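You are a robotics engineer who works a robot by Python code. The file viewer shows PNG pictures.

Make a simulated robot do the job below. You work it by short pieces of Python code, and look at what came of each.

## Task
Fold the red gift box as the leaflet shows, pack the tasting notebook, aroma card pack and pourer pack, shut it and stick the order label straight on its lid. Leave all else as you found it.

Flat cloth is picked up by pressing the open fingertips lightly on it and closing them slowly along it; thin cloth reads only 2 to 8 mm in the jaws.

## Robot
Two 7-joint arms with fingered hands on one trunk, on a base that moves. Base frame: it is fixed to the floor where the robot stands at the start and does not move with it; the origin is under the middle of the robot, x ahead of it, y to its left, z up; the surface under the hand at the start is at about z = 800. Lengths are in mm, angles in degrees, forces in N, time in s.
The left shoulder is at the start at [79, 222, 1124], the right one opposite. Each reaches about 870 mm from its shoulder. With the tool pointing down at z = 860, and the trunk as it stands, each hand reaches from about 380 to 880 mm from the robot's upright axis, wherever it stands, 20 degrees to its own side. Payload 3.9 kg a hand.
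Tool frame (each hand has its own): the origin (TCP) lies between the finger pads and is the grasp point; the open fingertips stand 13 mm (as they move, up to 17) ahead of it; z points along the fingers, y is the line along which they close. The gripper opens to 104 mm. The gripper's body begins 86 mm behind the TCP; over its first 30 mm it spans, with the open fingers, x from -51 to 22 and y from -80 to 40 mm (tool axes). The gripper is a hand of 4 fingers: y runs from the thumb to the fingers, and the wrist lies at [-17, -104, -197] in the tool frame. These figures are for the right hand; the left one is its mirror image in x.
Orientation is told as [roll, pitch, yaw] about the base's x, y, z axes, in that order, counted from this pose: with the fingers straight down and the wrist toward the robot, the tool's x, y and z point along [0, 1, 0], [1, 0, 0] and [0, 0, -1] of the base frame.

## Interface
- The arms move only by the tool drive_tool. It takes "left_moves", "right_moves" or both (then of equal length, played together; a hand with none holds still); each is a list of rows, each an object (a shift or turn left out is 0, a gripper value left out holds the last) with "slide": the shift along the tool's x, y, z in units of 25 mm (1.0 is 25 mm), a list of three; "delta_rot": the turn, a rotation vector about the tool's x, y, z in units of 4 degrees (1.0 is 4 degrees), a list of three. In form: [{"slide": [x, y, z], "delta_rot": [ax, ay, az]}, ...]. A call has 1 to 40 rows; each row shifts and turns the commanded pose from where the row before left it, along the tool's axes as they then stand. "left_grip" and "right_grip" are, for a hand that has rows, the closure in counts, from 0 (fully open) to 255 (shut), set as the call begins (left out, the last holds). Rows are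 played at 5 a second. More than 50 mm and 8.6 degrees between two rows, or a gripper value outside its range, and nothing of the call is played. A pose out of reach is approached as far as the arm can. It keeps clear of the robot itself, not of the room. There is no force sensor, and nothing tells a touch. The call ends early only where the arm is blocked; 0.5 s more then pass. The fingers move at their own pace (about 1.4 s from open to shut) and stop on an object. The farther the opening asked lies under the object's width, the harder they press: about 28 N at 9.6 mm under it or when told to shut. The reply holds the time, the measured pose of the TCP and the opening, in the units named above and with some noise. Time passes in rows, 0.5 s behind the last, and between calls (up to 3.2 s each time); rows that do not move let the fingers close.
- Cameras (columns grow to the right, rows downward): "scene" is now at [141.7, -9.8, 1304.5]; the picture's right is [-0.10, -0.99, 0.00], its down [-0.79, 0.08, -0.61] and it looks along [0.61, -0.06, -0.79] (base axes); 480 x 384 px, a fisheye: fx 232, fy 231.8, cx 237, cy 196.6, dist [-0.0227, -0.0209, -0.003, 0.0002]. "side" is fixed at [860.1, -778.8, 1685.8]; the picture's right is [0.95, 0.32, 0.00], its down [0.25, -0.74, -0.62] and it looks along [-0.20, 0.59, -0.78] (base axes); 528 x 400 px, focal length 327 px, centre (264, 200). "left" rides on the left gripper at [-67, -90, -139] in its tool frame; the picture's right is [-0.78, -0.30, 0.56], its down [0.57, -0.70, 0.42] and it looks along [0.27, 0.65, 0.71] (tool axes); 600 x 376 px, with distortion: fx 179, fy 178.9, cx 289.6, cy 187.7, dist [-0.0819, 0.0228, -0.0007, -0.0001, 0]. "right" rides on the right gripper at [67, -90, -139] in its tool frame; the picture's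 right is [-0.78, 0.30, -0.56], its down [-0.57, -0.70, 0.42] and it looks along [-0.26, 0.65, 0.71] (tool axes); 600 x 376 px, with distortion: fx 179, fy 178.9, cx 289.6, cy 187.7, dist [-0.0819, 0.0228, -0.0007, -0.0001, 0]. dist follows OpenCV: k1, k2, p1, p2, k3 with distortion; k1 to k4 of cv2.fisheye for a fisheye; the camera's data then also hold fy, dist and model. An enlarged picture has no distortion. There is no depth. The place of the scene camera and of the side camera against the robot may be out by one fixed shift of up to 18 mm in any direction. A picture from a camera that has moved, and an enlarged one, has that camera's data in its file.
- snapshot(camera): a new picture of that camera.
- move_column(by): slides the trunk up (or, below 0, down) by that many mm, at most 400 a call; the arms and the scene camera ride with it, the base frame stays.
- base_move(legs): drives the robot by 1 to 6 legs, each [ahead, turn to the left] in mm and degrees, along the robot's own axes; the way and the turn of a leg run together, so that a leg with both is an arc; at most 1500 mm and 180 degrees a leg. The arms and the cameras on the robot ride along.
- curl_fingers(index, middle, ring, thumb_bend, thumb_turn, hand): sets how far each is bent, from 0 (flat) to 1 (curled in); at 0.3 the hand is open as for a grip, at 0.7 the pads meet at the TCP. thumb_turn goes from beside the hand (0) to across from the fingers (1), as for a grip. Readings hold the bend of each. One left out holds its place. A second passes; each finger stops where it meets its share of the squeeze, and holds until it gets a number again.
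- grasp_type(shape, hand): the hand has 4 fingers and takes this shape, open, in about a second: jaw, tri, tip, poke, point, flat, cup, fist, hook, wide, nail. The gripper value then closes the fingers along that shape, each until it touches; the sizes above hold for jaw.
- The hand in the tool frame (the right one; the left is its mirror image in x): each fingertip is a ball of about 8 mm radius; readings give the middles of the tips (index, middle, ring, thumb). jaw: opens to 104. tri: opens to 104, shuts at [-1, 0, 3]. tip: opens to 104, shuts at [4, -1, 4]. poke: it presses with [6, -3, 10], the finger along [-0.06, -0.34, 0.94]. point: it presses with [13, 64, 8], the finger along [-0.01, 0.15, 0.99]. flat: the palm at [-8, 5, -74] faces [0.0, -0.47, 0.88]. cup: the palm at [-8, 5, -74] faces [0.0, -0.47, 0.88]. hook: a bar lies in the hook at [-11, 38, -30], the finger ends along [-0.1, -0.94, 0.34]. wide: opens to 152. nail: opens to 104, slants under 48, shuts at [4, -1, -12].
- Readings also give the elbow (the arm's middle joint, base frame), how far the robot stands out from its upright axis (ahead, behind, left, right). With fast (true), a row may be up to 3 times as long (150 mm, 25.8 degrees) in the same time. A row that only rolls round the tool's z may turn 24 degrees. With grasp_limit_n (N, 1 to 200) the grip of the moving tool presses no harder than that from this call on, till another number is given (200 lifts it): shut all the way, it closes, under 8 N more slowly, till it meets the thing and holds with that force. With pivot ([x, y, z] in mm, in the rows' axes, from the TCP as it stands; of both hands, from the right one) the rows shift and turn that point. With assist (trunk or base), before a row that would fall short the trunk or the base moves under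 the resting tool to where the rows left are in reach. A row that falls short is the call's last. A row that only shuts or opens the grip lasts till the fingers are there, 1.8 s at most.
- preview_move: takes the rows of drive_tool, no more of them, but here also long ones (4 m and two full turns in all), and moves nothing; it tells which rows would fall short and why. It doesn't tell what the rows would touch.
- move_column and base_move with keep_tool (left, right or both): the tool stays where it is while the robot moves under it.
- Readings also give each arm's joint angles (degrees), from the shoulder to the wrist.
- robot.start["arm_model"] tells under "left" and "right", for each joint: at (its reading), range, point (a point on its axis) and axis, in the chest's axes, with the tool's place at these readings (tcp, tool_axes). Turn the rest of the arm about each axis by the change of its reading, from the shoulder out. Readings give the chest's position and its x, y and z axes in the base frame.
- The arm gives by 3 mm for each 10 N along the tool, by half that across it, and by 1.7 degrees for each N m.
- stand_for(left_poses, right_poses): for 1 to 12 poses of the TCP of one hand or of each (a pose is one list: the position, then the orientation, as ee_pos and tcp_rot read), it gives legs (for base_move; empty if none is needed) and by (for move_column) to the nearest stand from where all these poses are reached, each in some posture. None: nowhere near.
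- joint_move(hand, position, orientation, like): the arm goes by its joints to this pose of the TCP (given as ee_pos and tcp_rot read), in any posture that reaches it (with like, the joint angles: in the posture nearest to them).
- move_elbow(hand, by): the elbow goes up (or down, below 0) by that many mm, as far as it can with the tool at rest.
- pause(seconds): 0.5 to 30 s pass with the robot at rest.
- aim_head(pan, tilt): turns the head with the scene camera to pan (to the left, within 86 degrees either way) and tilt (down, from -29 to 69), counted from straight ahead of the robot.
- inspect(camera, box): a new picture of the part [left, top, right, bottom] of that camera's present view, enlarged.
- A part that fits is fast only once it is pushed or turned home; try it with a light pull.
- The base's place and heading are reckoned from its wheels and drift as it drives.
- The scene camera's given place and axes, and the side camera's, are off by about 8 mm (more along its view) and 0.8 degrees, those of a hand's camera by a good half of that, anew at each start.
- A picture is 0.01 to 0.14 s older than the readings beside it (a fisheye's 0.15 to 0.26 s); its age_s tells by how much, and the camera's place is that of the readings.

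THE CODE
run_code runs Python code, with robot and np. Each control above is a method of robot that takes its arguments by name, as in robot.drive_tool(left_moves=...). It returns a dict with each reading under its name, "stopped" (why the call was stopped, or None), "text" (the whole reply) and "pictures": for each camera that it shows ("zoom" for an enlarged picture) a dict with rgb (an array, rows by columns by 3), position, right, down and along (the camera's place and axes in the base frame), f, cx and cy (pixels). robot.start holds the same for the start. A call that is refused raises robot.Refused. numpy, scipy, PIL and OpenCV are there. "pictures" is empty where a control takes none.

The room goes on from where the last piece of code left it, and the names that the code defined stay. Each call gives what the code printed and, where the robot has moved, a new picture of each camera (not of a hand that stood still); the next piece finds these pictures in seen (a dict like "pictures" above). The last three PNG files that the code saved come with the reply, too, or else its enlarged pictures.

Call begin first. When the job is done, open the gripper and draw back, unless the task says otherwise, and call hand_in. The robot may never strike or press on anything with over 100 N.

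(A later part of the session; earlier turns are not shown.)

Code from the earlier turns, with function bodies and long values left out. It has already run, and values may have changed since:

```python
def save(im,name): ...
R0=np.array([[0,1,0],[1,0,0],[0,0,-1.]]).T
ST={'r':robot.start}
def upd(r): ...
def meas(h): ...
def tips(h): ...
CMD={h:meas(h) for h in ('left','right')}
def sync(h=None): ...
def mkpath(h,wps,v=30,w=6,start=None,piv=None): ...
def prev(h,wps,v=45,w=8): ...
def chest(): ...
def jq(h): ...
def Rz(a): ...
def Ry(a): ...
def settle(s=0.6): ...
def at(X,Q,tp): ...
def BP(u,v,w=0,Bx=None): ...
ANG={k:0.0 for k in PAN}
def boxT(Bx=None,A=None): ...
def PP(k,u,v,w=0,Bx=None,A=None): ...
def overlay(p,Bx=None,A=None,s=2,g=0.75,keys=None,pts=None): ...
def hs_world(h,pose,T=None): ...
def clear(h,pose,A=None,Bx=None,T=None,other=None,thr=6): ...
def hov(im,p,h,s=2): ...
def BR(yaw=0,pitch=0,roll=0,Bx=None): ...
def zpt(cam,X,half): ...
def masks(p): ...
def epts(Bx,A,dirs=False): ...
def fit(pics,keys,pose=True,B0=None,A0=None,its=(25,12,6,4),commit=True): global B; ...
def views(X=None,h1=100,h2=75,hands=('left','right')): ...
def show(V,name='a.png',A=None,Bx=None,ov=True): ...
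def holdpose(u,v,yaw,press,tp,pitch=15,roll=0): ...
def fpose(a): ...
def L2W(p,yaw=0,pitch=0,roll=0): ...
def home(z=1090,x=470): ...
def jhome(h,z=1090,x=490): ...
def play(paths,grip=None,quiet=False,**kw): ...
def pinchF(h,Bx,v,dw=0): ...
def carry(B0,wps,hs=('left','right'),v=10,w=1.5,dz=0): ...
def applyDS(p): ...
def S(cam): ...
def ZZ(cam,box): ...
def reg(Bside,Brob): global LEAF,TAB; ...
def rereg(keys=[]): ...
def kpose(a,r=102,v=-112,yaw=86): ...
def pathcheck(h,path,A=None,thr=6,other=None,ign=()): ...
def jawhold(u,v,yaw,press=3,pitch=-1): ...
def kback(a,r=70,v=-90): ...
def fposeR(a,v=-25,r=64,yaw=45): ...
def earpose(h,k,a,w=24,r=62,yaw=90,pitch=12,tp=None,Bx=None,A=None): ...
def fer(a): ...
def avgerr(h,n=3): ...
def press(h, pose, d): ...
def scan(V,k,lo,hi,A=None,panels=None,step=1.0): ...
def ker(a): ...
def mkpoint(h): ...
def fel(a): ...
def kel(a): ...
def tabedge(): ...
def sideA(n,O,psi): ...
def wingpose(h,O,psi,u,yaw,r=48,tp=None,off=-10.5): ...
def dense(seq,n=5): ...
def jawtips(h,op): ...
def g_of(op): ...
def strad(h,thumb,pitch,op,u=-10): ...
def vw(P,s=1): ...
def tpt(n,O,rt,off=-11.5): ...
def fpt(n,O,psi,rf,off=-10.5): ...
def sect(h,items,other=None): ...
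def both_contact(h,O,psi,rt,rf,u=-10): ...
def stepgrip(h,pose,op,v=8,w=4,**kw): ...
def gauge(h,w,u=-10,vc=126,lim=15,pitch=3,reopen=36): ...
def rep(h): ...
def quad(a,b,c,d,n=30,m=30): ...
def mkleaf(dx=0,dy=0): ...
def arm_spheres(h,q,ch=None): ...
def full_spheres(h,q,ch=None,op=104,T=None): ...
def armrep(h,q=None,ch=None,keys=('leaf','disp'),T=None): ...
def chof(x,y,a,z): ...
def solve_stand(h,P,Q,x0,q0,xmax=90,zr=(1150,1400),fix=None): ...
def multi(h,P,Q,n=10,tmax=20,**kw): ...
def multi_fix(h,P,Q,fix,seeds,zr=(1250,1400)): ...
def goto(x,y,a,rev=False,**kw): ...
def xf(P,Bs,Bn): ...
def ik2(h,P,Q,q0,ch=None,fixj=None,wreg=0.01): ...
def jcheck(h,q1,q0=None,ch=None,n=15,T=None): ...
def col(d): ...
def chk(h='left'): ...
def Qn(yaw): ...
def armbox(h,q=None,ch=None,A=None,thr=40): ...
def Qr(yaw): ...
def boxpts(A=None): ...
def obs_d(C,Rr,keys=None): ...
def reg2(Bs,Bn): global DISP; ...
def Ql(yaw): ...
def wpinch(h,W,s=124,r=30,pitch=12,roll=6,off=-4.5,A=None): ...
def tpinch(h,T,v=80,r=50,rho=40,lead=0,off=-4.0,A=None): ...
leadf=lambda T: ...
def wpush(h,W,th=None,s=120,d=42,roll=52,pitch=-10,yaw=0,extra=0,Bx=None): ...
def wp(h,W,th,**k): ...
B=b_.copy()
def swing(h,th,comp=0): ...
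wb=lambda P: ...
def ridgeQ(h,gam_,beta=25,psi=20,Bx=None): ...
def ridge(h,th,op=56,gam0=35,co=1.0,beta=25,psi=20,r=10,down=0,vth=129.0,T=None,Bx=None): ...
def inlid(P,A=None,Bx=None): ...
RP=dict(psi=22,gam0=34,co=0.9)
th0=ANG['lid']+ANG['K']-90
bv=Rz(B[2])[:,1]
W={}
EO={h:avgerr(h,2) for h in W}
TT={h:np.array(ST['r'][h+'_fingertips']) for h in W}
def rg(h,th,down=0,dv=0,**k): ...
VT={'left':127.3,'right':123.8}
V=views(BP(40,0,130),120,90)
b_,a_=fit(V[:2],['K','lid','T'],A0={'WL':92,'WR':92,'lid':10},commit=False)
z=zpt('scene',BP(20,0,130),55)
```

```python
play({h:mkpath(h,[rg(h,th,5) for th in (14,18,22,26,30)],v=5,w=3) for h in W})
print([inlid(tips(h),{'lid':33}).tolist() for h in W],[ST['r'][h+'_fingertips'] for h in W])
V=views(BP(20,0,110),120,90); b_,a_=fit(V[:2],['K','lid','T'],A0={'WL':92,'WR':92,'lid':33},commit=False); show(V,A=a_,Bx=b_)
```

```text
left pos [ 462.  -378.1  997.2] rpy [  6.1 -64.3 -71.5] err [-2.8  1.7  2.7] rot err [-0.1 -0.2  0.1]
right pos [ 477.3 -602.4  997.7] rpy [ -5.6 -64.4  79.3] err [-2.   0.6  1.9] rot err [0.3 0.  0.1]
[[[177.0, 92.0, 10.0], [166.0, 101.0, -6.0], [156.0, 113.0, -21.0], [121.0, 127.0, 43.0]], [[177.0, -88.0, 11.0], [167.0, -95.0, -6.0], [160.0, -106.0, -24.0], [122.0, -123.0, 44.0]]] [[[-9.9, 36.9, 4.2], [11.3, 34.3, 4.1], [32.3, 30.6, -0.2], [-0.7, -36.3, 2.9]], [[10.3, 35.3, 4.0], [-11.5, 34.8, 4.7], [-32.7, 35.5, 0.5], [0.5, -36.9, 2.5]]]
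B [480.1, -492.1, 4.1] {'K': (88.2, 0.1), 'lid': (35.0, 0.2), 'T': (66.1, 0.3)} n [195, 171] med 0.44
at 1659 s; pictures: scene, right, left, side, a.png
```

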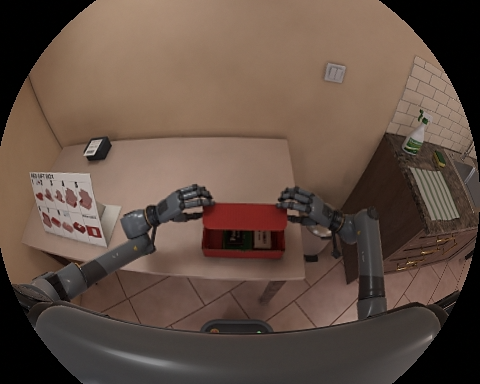

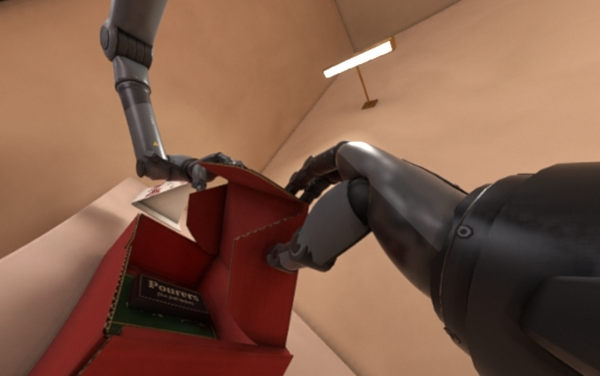

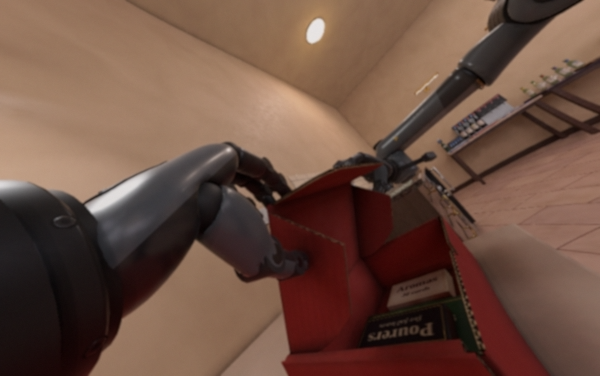

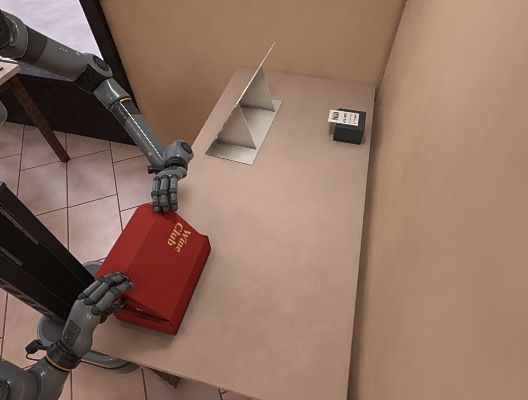

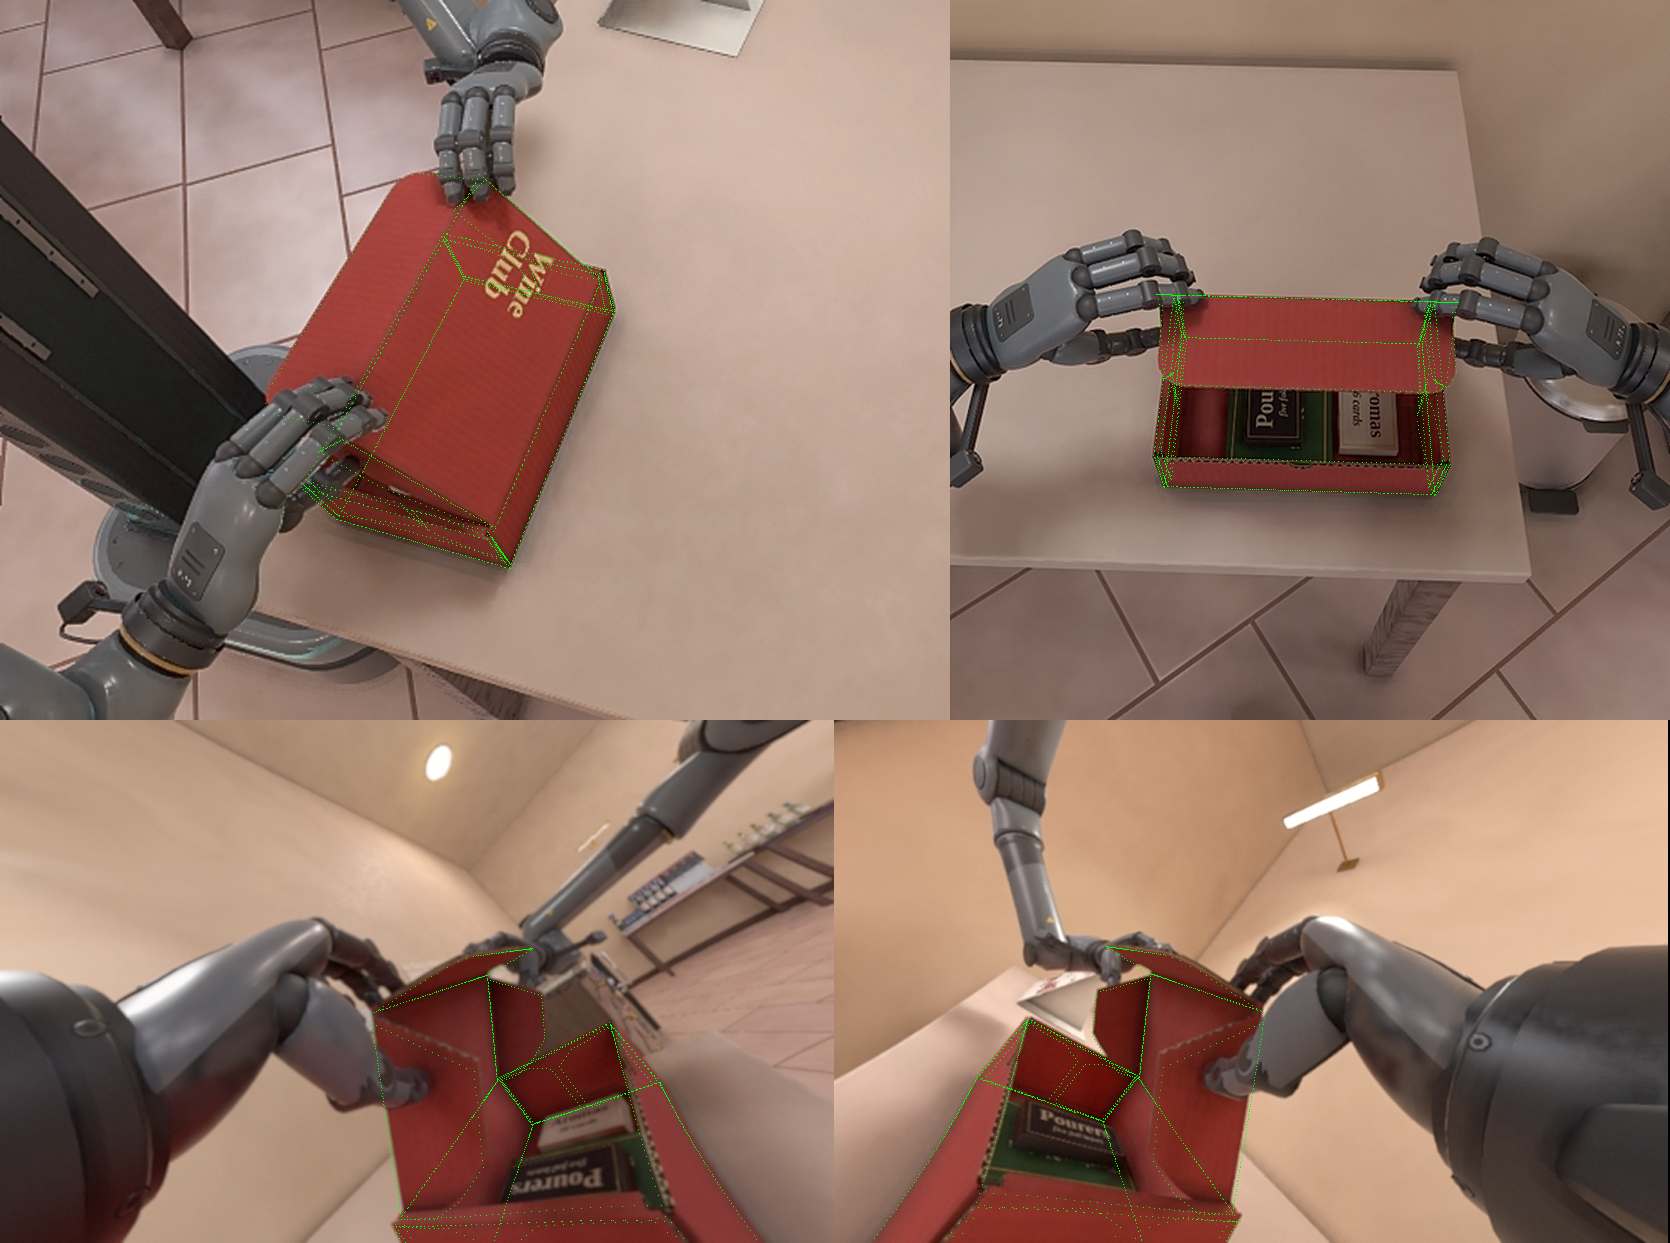

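```python
RP2=dict(gam0=34-0.9*30+0.6*30,co=0.6)
for h in W:
    q=jq(h)
    for th in (40,51):
        t=rg(h,th,5,1.5,**RP2); q,e=ik2(h,*t,q); A={'lid':th+5,'WL':91,'WR':91}
        C,Rr,N,P,Q=full_spheres(h,q,None,T=TT[h])
        print(h,th,clear(h,t,A,thr=12),armbox(h,q,A=A),'minz',(C[:,2]-Rr).min().round(0),armrep(h,q,T=TT[h])['leaf'],q.round(0), inlid(t[0]+TT[h]@t[1].T,A)[3])
play({h:mkpath(h,[rg(h,th,5,min(1.5,(th-30)*0.15),**RP2) for th in (34,38,42,46,51)],v=5,w=3) for h in W})
V=views(BP(0,0,100),110,80); b_,a_=fit(V[:2],['K','lid','T'],A0={'WL':92,'WR':92,'lid':56},commit=False); show(V,A=a_,Bx=b_)
```

```text
left 40 ['lid:middle3 2', 'T:index3 -1', 'WL:thumb2 -3'] {} minz 869.0 ('wr', 136) [  8.  44. -51.  76.  -4.  64.  28.] [120. 128.  42.]
left 51 ['lid:middle3 0', 'T:index3 -1', 'WL:thumb2 -3'] {} minz 841.0 ('wr', 137) [  7.  40. -52.  71.  -5.  70.  19.] [124. 128.  46.]
right 40 ['lid:middle3 2', 'T:index3 -1', 'WR:thumb2 -4'] {} minz 902.0 ('index3', 586) [  -6.   12.   10.   88.  116.  -84. -106.] [ 123. -125.   42.]
right 51 ['lid:middle3 1', 'T:index3 -1', 'WR:thumb2 -4'] {} minz 871.0 ('index3', 588) [  -7.   10.   11.   83.  117.  -89. -117.] [ 126. -125.   45.]
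left pos [ 426.2 -380.2  954.3] rpy [ 35.  -64.3 -97.9] err [0.3 0.8 2.9] rot err [ 0.1  0.  -0.1]
right pos [ 438.9 -606.8  953.3] rpy [-35.3 -64.5 105.9] err [-1.9  0.4  0.7] rot err [ 0.1 -0.1 -0.1]
B [482.5, -491.7, 4.1] {'K': (90.5, 0.1), 'lid': (54.2, 0.4), 'T': (68.4, 0.4)} n [186, 126] med 0.39
at 1663 s; pictures: scene, right, left, side, a.png
```

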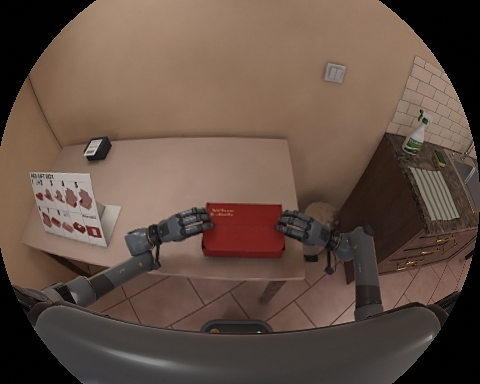

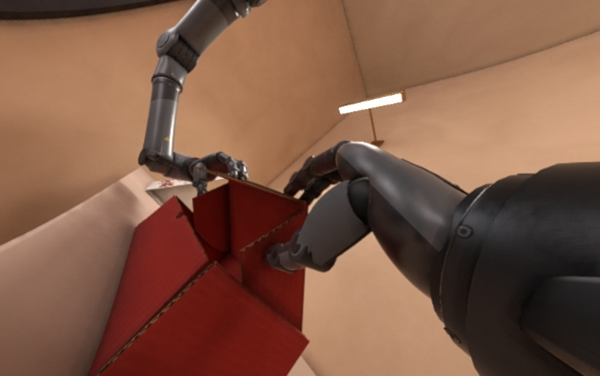

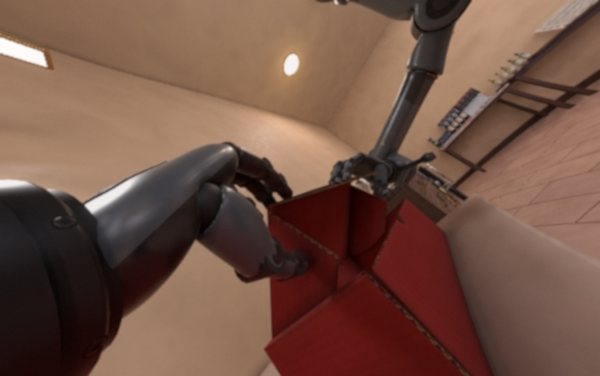

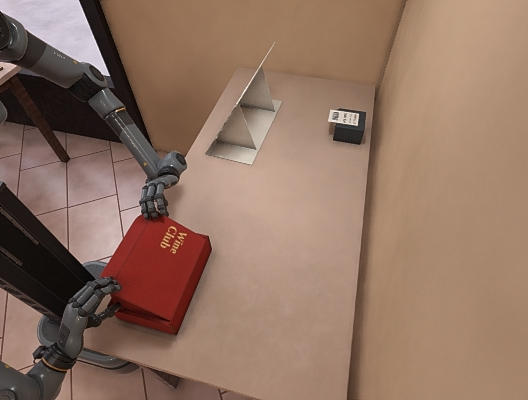

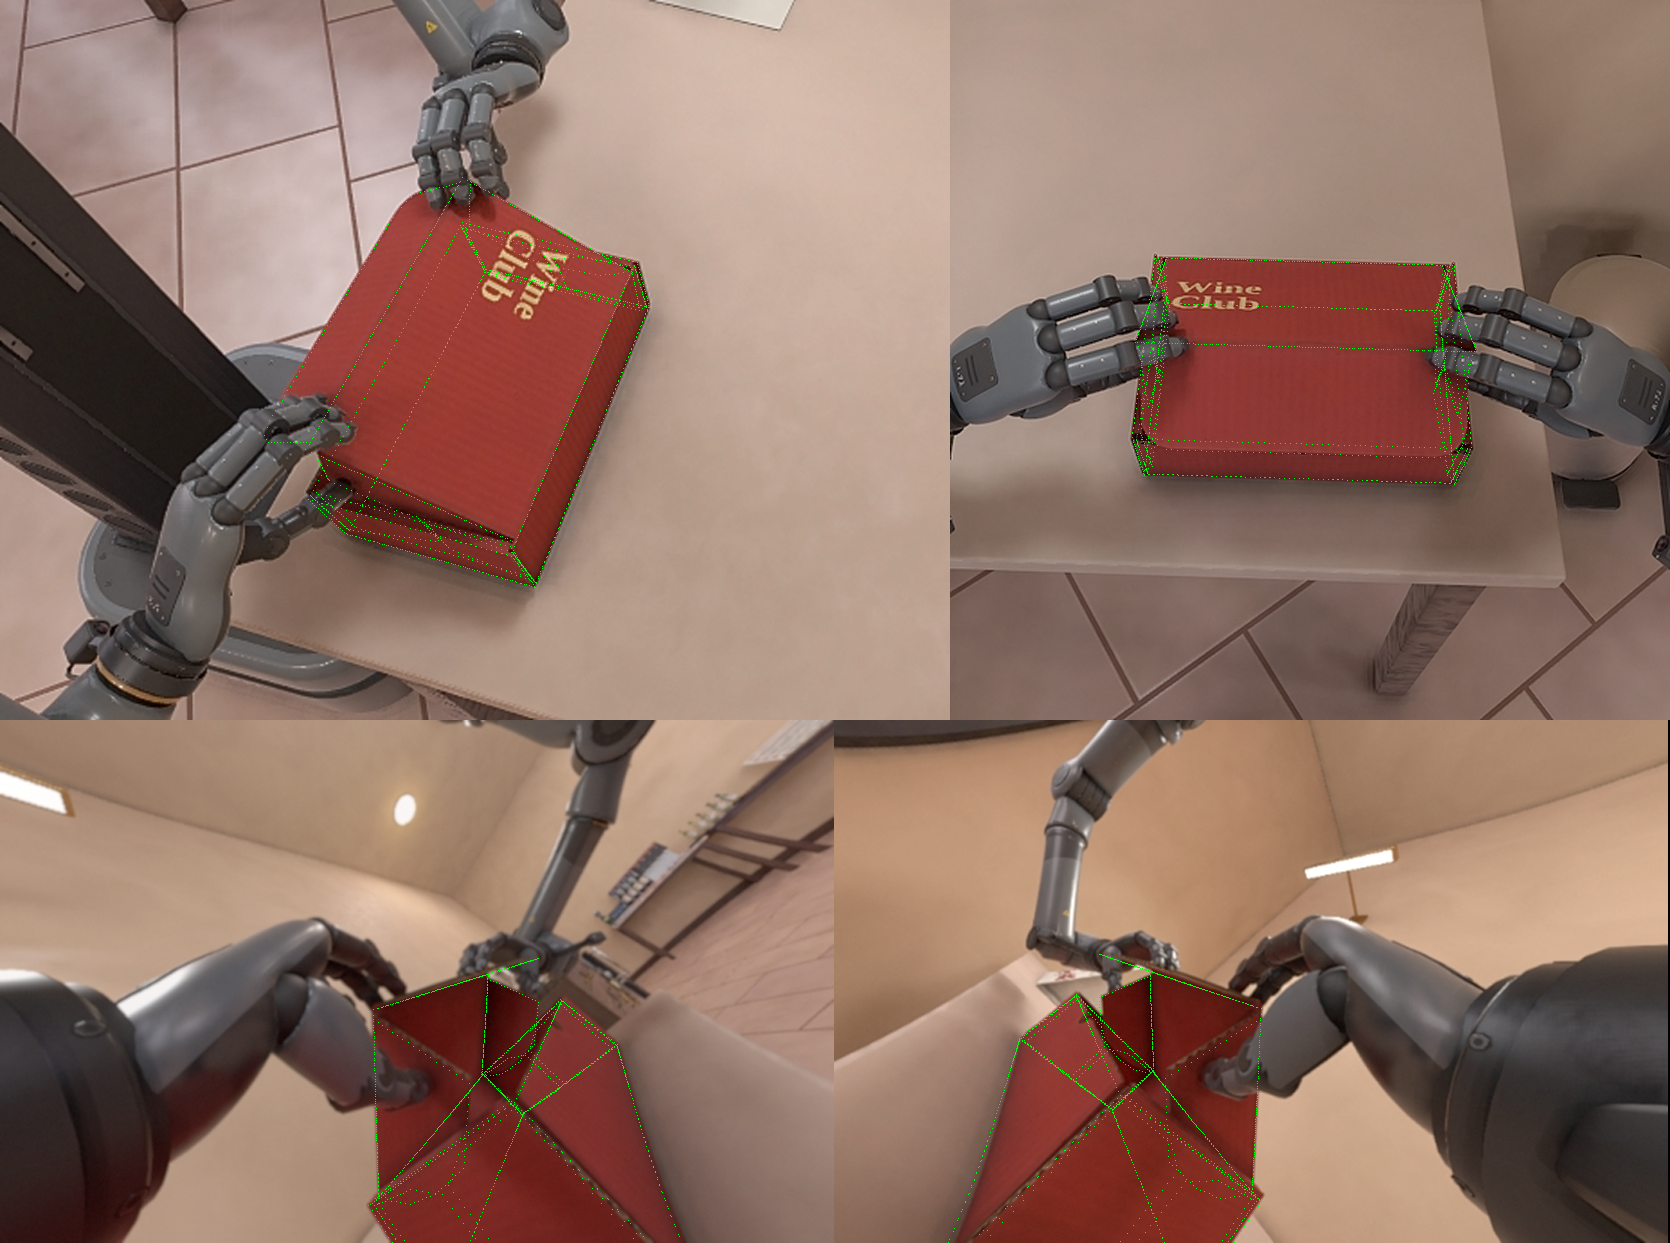

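```python
play({h:mkpath(h,[rg(h,51,5,10,**RP2)],v=4,w=3) for h in W},quiet=True); settle(5)
play({h:mkpath(h,[rg(h,th,dn,12,**RP2) for th,dn in ((47,3),(42,0),(36,-4),(30,-10))],v=6,w=3) for h in W})
print(armrep('left'))
play({h:mkpath(h,[rg(h,28,-30,45,**RP2)],v=10,w=3) for h in W})
V=views(BP(0,0,100),110,80); b_,a_=fit(V[:2],['K','lid','T'],A0={'WL':89,'WR':89,'lid':45}); show(V)
print(armrep('left'))
```

```text
left pos [ 461.6 -366.7 1011.6] rpy [  5.7 -64.1 -71.3] err [-0.   1.3  2.3] rot err [-0.  0. -0.]
right pos [ 477.2 -616.4 1009.7] rpy [ -5.9 -63.9  79.4] err [-0.6 -1.3 -1. ] rot err [-0.2 -0.  -0. ]
{'leaf': ('wr', 127), 'disp': ('wr', 533), 'box': ('ring3', 59), 'lwall': ('fore', 693), 'bwall': ('ring3', 509)}
left pos [ 462.6 -333.4 1034.6] rpy [  3.5 -63.8 -69.6] err [0.7 1.5 2.1] rot err [ 0.  -0.1 -0.3]
right pos [ 482.3 -649.  1031. ] rpy [ -2.4 -63.8  76.3] err [-0.3 -1.1 -2.8] rot err [ 0.1  0.3 -0. ]
B [483.7, -491.8, 4.2] {'K': (90.4, 0.1), 'lid': (48.2, 0.2), 'T': (67.9, 0.3)} n [200, 221] med 0.44
{'leaf': ('wr', 104), 'disp': ('wr', 517), 'box': ('ring3', 66), 'lwall': ('fore', 674), 'bwall': ('ring3', 506)}
at 1673 s; pictures: scene, right, left, side, a.png
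```

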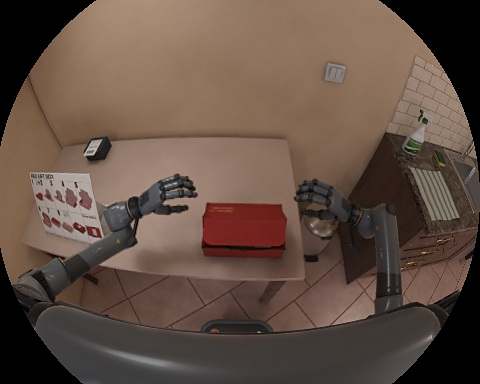

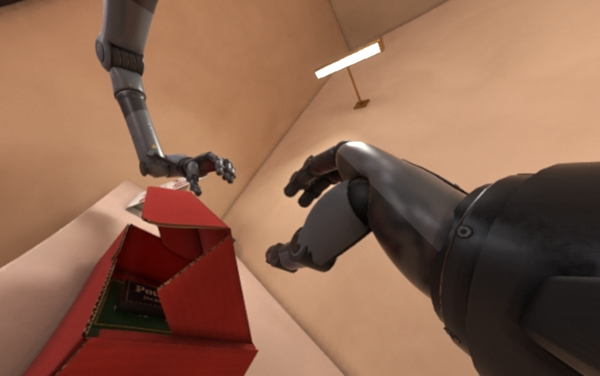

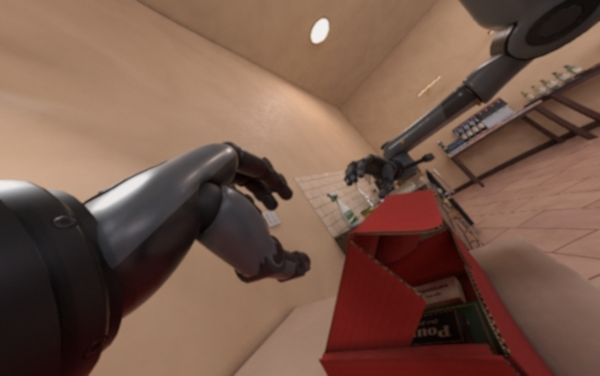

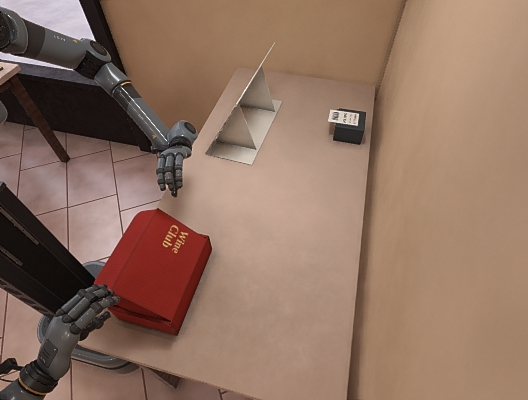

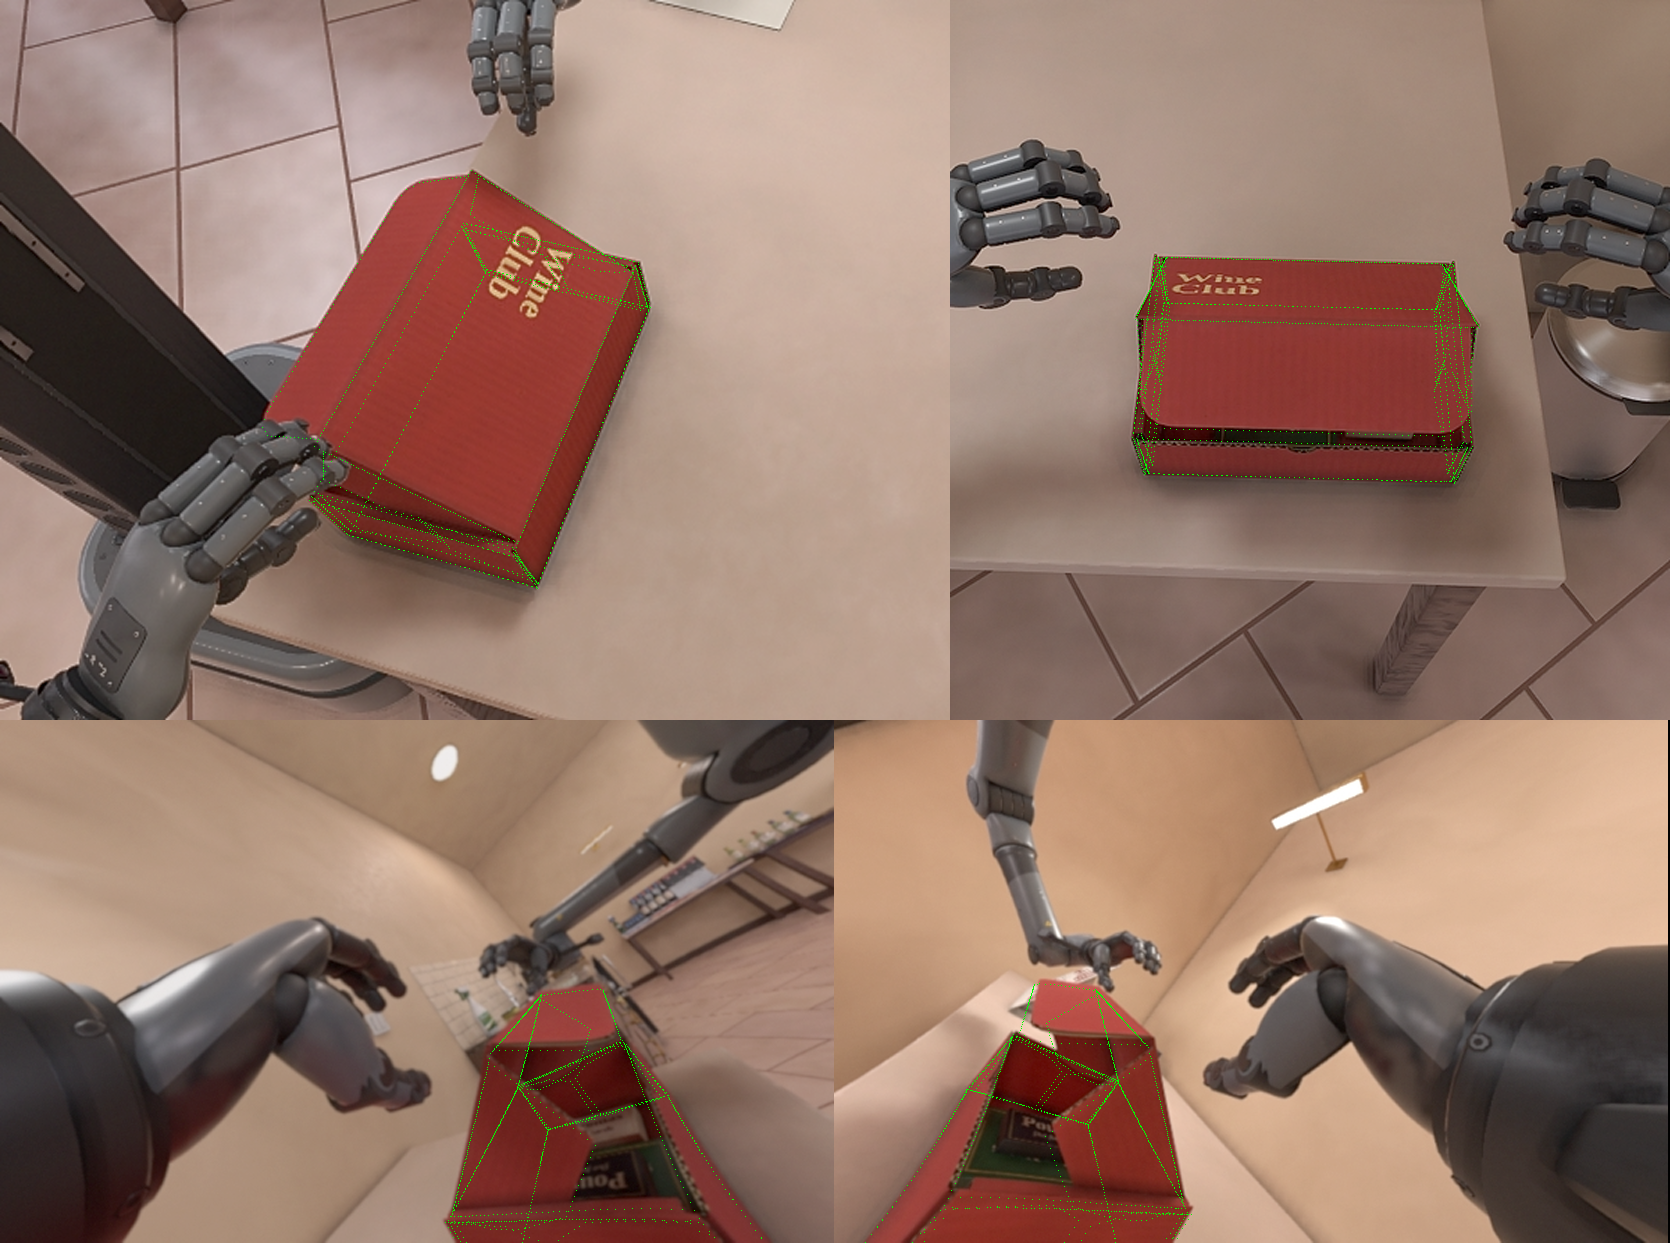

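```python
from scipy.optimize import brentq
TR=np.array(ST['r']['right_fingertips']); print(TR)
VC=10
def tuck(th,T,r,over=0,gap=0,Bx=None,TRr=None):
    TRr=TR if TRr is None else TRr
    A={'lid':th-(ANG['K']-90),'T':T}; X=PP('T',326.5+r,VC,-10+over,Bx,A); Tl=np.linalg.inv(boxT(Bx,A)['lid'])
    def pose(p): Q=BR(0,p,0,Bx); return at(X,Q,TRr[3]),Q
    def f(p):
        P,Q=pose(p); return (Tl@np.r_[P+Q@TRr[0],1])[2]+10+gap
    p=brentq(f,-45,45); return pose(p),p
def ftip(th,T): 
    a,f=np.radians(th),np.radians(th+T); return np.array([83-163.5*np.sin(a)-74.5*np.sin(f),80+163.5*np.cos(a)+74.5*np.cos(f)]).round(1)
PATH=[(48.6,68,52,0),(50,78,50,1.5),(52,88,48,3),(55,98,46,4),(58,105,44,5),(62,105,43,5),(66,104,43,4),(70,103,42,3)]
q=jq('right')
for th,T,r,ov in PATH:
    t,p=tuck(th,T,r,ov); A={'lid':th-0.4,'T':T}; q,e=ik2('right',*t,q)
    print(th,T,ftip(th,T),'pitch %.0f'%p,t[0].round(0),clear('right',t,A,T=TR,thr=8),q.round(0),round(e,1))
for yaw in (-60,-75,-90):
    Qb=Rz(B[2])@Ry(12)@Rz(yaw)@R0; tb=(at(PP('K',83+48,VC,-10.5),Qb,[-6.5,3,3.8]),Qb)
    q,e=ik2('left',*tb,jq('left')); print(yaw,clear('left',tb,T=jawtips('left',0),thr=8,other=hs_world('right',tuck(55,98,46,4)[0],TR)),q.round(0),round(e,1),armbox('left',q))
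```

```text
[[  9.6  34.6   3.7]
 [-11.5  34.8   4.7]
 [-32.7  35.5   0.5]
 [ -0.2 -36.2   3.6]]
48.6 68 [-106.3  154.8] pitch -9 [ 427. -486.  984.] ['lid:middle3 -0', 'T:thumb2 -1'] [-22.  -8. -45. 113. -45. -62.  36.] 0.0
50 78 [-101.   139.2] pitch -14 [ 430. -486.  975.] ['lid:middle3 -0', 'T:thumb2 -2'] [-24.  -5. -45. 111. -50. -55.  42.] 0.0
52 88 [-93.7 123.6] pitch -17 [ 434. -485.  964.] ['lid:middle3 -0', 'T:thumb2 -4'] [-24.  -4. -44. 108. -54. -50.  47.] 0.0
55 98 [-84.8 107.4] pitch -18 [ 439. -485.  952.] ['lid:middle3 -0', 'T:thumb2 -5'] [-24.  -4. -43. 105. -56. -47.  50.] 0.0
58 105 [-77.4  95.4] pitch -18 [ 443. -485.  942.] ['lid:middle3 -0', 'T:thumb2 -6'] [-23.  -4. -42. 103. -55. -47.  51.] 0.0
62 105 [-78.1  84.2] pitch -20 [ 439. -485.  933.] ['lid:middle3 -0', 'T:thumb2 -6'] [-24.  -2. -42. 101. -61. -43.  58.] 0.0
66 104 [-79.3  73.1] pitch -25 [ 434. -485.  925.] ['lid:middle3 -0', 'T:thumb2 -5'] [-24.   1. -43.  98. -71. -39.  70.] 0.0
70 103 [-79.7  62. ] pitch -28 [ 430. -486.  917.] ['F:thumb2 6', 'lid:middle3 -0', 'T:thumb2 -4'] [-23.   4. -43.  96. -78. -38.  80.] 0.0
-60 ['K:thumb2 -6', 'lid:thumb2 -5', 'OTHER:cam/index1 20'] [  61.   18. -102.   33.  -36.   36.  117.] 0.0 {}
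-75 ['K:thumb2 0', 'lid:thumb2 1'] [  64.    5. -145.   15.   21.   52.   89.] 1.5 {}
-90 ['K:index3 0', 'lid:index2 5'] [  64.    5. -145.   15.   20.   58.   77.] 19.5 {}
at 1673 s; pictures: none, as the robot has not moved
```

```python
c0,C0=chest()
VC=-10
for dz in (-60,-100,-140):
    ch=(c0+[0,0,dz],C0); q=jq('right'); out=[]
    for th,T,r,ov in (PATH[0],PATH[4],PATH[-1]):
        t,p=tuck(th,T,r,ov); q,e=ik2('right',*t,q,ch); out.append((q.round(0).tolist(),round(e,1)))
    print(dz,out)
    for yaw,tl in ((-75,10),(-85,5)):
        Qb=Rz(B[2])@Ry(tl)@Rz(yaw)@R0; tb=(at(PP('K',83+55,25,-10.5),Qb,[-6.5,3,3.8]),Qb)
        q,e=ik2('left',*tb,jq('left'),ch); print('   ',yaw,clear('left',tb,T=jawtips('left',0),thr=8,other=hs_world('right',tuck(55,98,46,4)[0],TR)),q.round(0),round(e,1),armbox('left',q,ch))
```

```text
-60 [([-19.0, -7.0, -46.0, 123.0, -42.0, -73.0, 30.0], np.float64(0.0)), ([-22.0, -1.0, -44.0, 115.0, -48.0, -56.0, 42.0], np.float64(0.0)), ([-25.0, 7.0, -45.0, 109.0, -67.0, -43.0, 66.0], np.float64(0.0))]
    -75 ['K:thumb2 0', 'lid:thumb2 0'] [ 65.  26. -96.  43. -40.  46. 107.] 0.0 {}
    -85 ['K:index3 1', 'lid:thumb2 2'] [ 64.  26. -93.  42. -41.  49.  96.] 0.0 {}
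-100 [([-12.0, -5.0, -47.0, 127.0, -39.0, -83.0, 31.0], np.float64(0.0)), ([-16.0, 3.0, -47.0, 121.0, -45.0, -65.0, 42.0], np.float64(0.0)), ([-21.0, 11.0, -49.0, 116.0, -61.0, -52.0, 62.0], np.float64(0.0))]
    -75 ['K:thumb2 0', 'lid:thumb2 0'] [ 68.  31. -95.  51. -43.  46. 113.] 0.0 {}
    -85 ['K:index3 1', 'lid:thumb2 2'] [ 67.  31. -92.  50. -44.  49. 102.] 0.0 {}
-140 [([-5.0, -5.0, -48.0, 130.0, -37.0, -92.0, 30.0], np.float64(0.0)), ([-11.0, 4.0, -49.0, 126.0, -42.0, -74.0, 41.0], np.float64(0.0)), ([-17.0, 13.0, -52.0, 123.0, -56.0, -60.0, 58.0], np.float64(0.0))]
    -75 ['K:thumb2 0', 'lid:thumb2 0'] [ 71.  36. -93.  57. -46.  48. 118.] 0.0 {}
    -85 ['K:index3 1', 'lid:thumb2 2'] [ 70.  35. -90.  56. -46.  50. 107.] 0.0 {}
at 1673 s; pictures: none, as the robot has not moved
```

```python
Qb=Rz(B[2])@Ry(10)@Rz(-86)@R0; tb=(at(PP('K',83+58,25,-10.5),Qb,[-6.5,3,3.8]),Qb)
t0,_=tuck(*PATH[0]); bu=Rz(B[2])[:,0]
wr=[(CMD['right'][0]+[0,0,70],None),(np.array([440,-600,1130.]),BR(0,-15,25)),(t0[0]+[0,-20,165],t0[1])]
wl=[(CMD['left'][0]+[0,0,80],None),(tb[0]+[10,110,260],tb[1])]
prev('right',wr); prev('left',wl)
pathcheck('left',mkpath('left',wl),thr=30); pathcheck('right',mkpath('right',wr),thr=30)
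```

```text
right hand would fall short: row 12, 13, 14, 15, 16 (row 12: joint 4 at its end (1 is at the shoulder); short by 7.0 mm and 6.0 degrees; another posture of the arm reaches the last pose; with assist the robot looks for a place from which the rows are in reach)
right fingertips at the last pose, as now bent (base frame): [[464.0, -514.0, 1151.0], [465.0, -535.0, 1151.0], [467.0, -557.0, 1154.0], [394.0, -529.0, 1141.0]]
every row is in reach
left fingertips at the last pose, as now bent (base frame): [[586.0, -382.0, 1121.0], [607.0, -378.0, 1117.0], [629.0, -374.0, 1117.0], [586.0, -308.0, 1121.0]]
left n 15 {}
right n 21 {}
at 1673 s; pictures: scene, side
```

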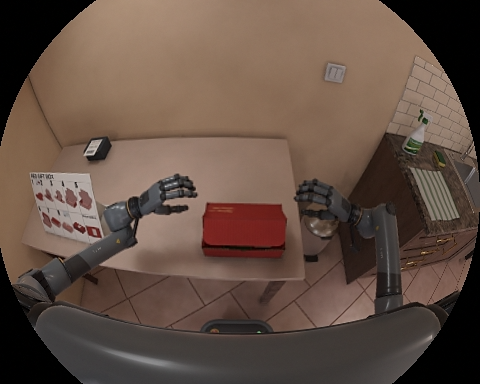

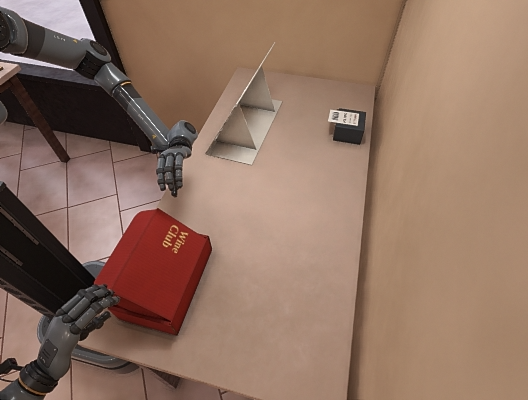

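```python
wr=[(CMD['right'][0]+[10,0,25],None),(np.array([480,-610,1060.]),BR(0,-20,25)),(t0[0]+[10,0,60],t0[1])]
wl=[(CMD['left'][0]+[30,0,40],None),(tb[0]+[10,90,170],tb[1])]
prev('right',wr); prev('left',wl)
pathcheck('left',mkpath('left',wl),thr=30); pathcheck('right',mkpath('right',wr),thr=30)
```

```text
every row is in reach
right fingertips at the last pose, as now bent (base frame): [[473.0, -494.0, 1046.0], [475.0, -515.0, 1046.0], [477.0, -537.0, 1049.0], [404.0, -509.0, 1036.0]]
every row is in reach
left fingertips at the last pose, as now bent (base frame): [[586.0, -401.0, 1031.0], [606.0, -398.0, 1027.0], [628.0, -394.0, 1027.0], [585.0, -328.0, 1031.0]]
left n 14 {}
right n 18 {}
at 1673 s; pictures: scene, side
```

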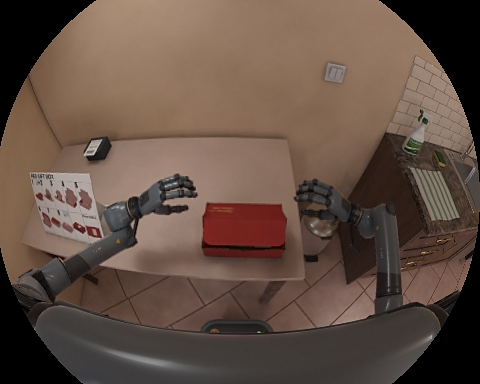

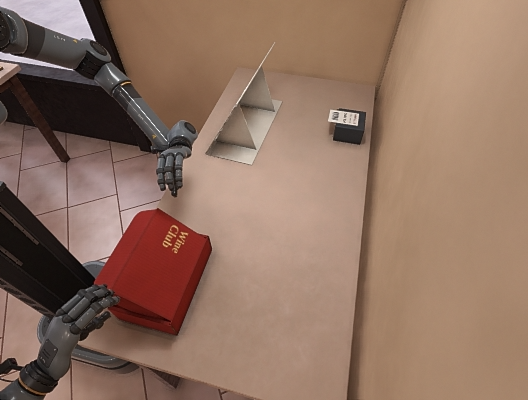

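```python
play({'left':mkpath('left',wl,v=20,w=6)},grip={'left':255},grasp_limit_n=50)
print(armrep('left'),jq('left'))
upd(robot.move_column(by=-85,keep_tool='both')); settle(0.5); print(chest()[0],meas('left')[0],meas('right')[0]); sync()
print(armrep('left'),jq('left'),jq('right'))
prev('left',[(tb[0]+bu*20+[0,0,60],tb[1]),(tb[0]+bu*8,tb[1])])
prev('right',wr[1:2]+[(t0[0]+[10,0,45],t0[1])]+[tuck(*p)[0] for p in PATH])
```

```text
left pos [ 591.5 -364.8 1034.5] rpy [-10.3   0.7 -81.7] err [0.2 1.2 2.3] rot err [-0.   0.3  0.1]
{'leaf': ('fore', 212), 'disp': ('wr', 513), 'box': ('index3', 11), 'lwall': ('fore', 774), 'bwall': ('wr', 327)} [ 72.1  41.4 -92.2  50.1 -38.4  64.3  99.1]
[  -1.8 -513.9 1285.7] [ 592.5 -364.7 1036.1] [ 483.6 -650.  1031.4]
{'leaf': ('fore', 197), 'disp': ('wr', 509), 'box': ('index3', 13), 'lwall': ('fore', 758), 'bwall': ('wr', 320)} [ 79.6  47.8 -92.   57.6 -37.9  67.7 105.5] [ -8.1  24.5  13.1 108.4 123.8 -72.8 -79.2]
every row is in reach
left fingertips at the last pose, as now bent (base frame): [[583.0, -460.0, 859.0], [600.0, -456.0, 857.0], [619.0, -455.0, 857.0], [590.0, -453.0, 861.0]]
right hand would fall short: row 10, 12, 13 (row 10: joint 4 at its end (1 is at the shoulder); short by 24.0 mm and 6.0 degrees; another posture of the arm reaches the last pose; with assist the robot looks for a place from which the rows are in reach)
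right fingertips at the last pose, as now bent (base frame): [[463.0, -492.0, 930.0], [464.0, -513.0, 930.0], [465.0, -535.0, 933.0], [400.0, -507.0, 898.0]]
at 1679 s; pictures: scene, left, side
```

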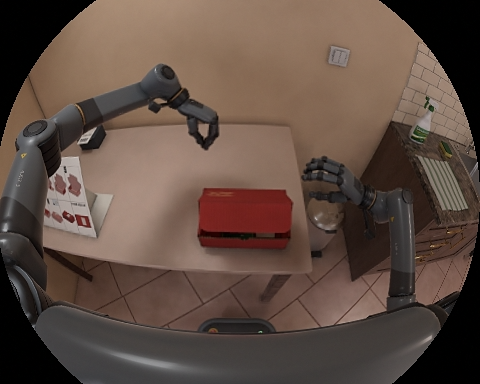

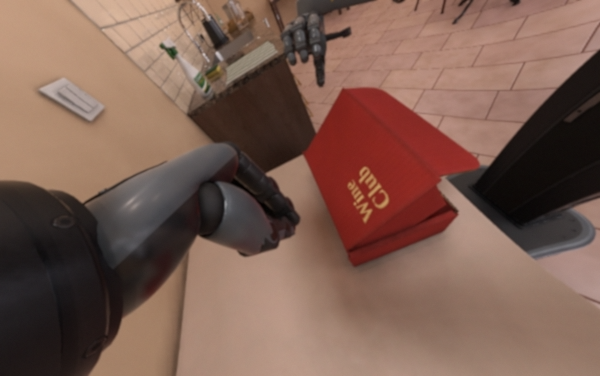

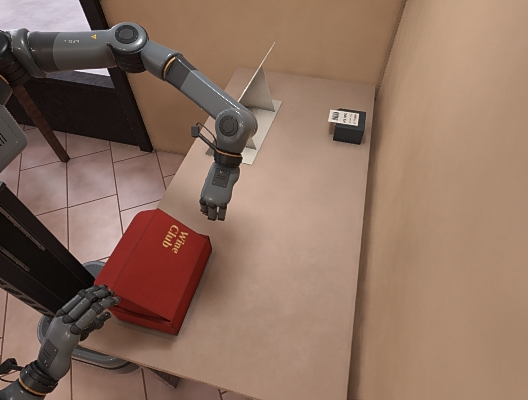

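```python
wr=[(np.array([540,-590,1040.]),BR(0,-35,22)),(t0[0]+[40,0,50],BR(0,-22,0)),(t0[0]+[0,0,14],t0[1])]
prev('right',wr+[tuck(*p)[0] for p in PATH]); pathcheck('right',mkpath('right',wr,v=8),thr=20,other=hs_world('left',tb,jawtips('left',0)))
```

```text
every row is in reach
right fingertips at the last pose, as now bent (base frame): [[463.0, -493.0, 930.0], [464.0, -513.0, 930.0], [465.0, -535.0, 933.0], [400.0, -507.0, 897.0]]
right n 32 {'lid:thumb2': (18.0, 21), 'T:thumb2': (12.0, 31), 'lid:middle3': (10.0, 31)}
at 1679 s; pictures: scene, side
```

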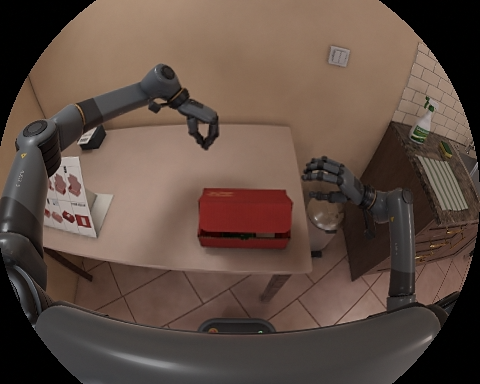

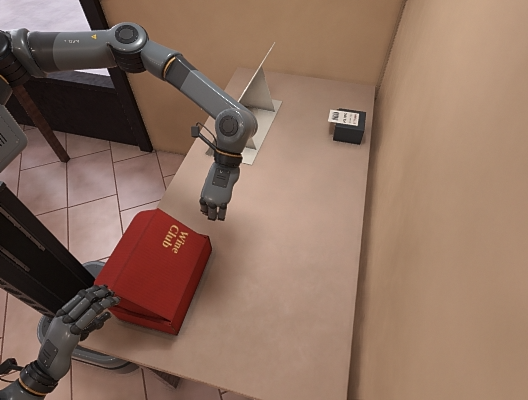

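```python
play({'right':mkpath('right',wr,v=15,w=5)})
play({'left':mkpath('left',[(tb[0]+bu*25+[0,0,70],tb[1]),(tb[0]+bu*8,tb[1])],v=15)})
EO={h:avgerr(h,2) for h in W}; print(EO, jq('right'),jq('left')); TR=np.array(ST['r']['right_fingertips']); print(TR, wb(tips('left')).round(1))
V=views(BP(0,0,100),110,80); b_,a_=fit(V[:2],['K','lid','T'],commit=False); show(V)
```

```text
right pos [ 425.7 -505.1  998.7] rpy [-0.1 -9.   4.2] err [-2.9  0.6  0.2] rot err [-0.1 -0.  -0. ]
left pos [ 590.4 -455.2  860.5] rpy [-10.    0.8 -81.8] err [ 1.1  0.3 -1.7] rot err [0.1 0.  0. ]
{'left': array([ 1.2,  0.4, -1.5]), 'right': array([-2.7,  0.5,  0.2])} [  0.4  11.6 -51.8 129.6 -29.  -91.3  47. ] [ 67.1  22.2 -94.8  33.9 -36.7  58.2  96.4]
[[  9.6  34.6   3.7]
 [-11.5  34.8   4.7]
 [-32.7  35.5   0.5]
 [ -0.2 -36.2   3.6]] [[101.7  24.3  56.3]
 [119.9  27.5  54.2]
 [139.3  27.1  53.3]
 [110.1  31.   58. ]]
B [484.0, -491.6, 4.1] {'K': (90.9, 0.2), 'lid': (47.5, 0.2), 'T': (68.1, 0.6)} n [174, 166] med 0.42
at 1690 s; pictures: scene, right, left, side, a.png
```

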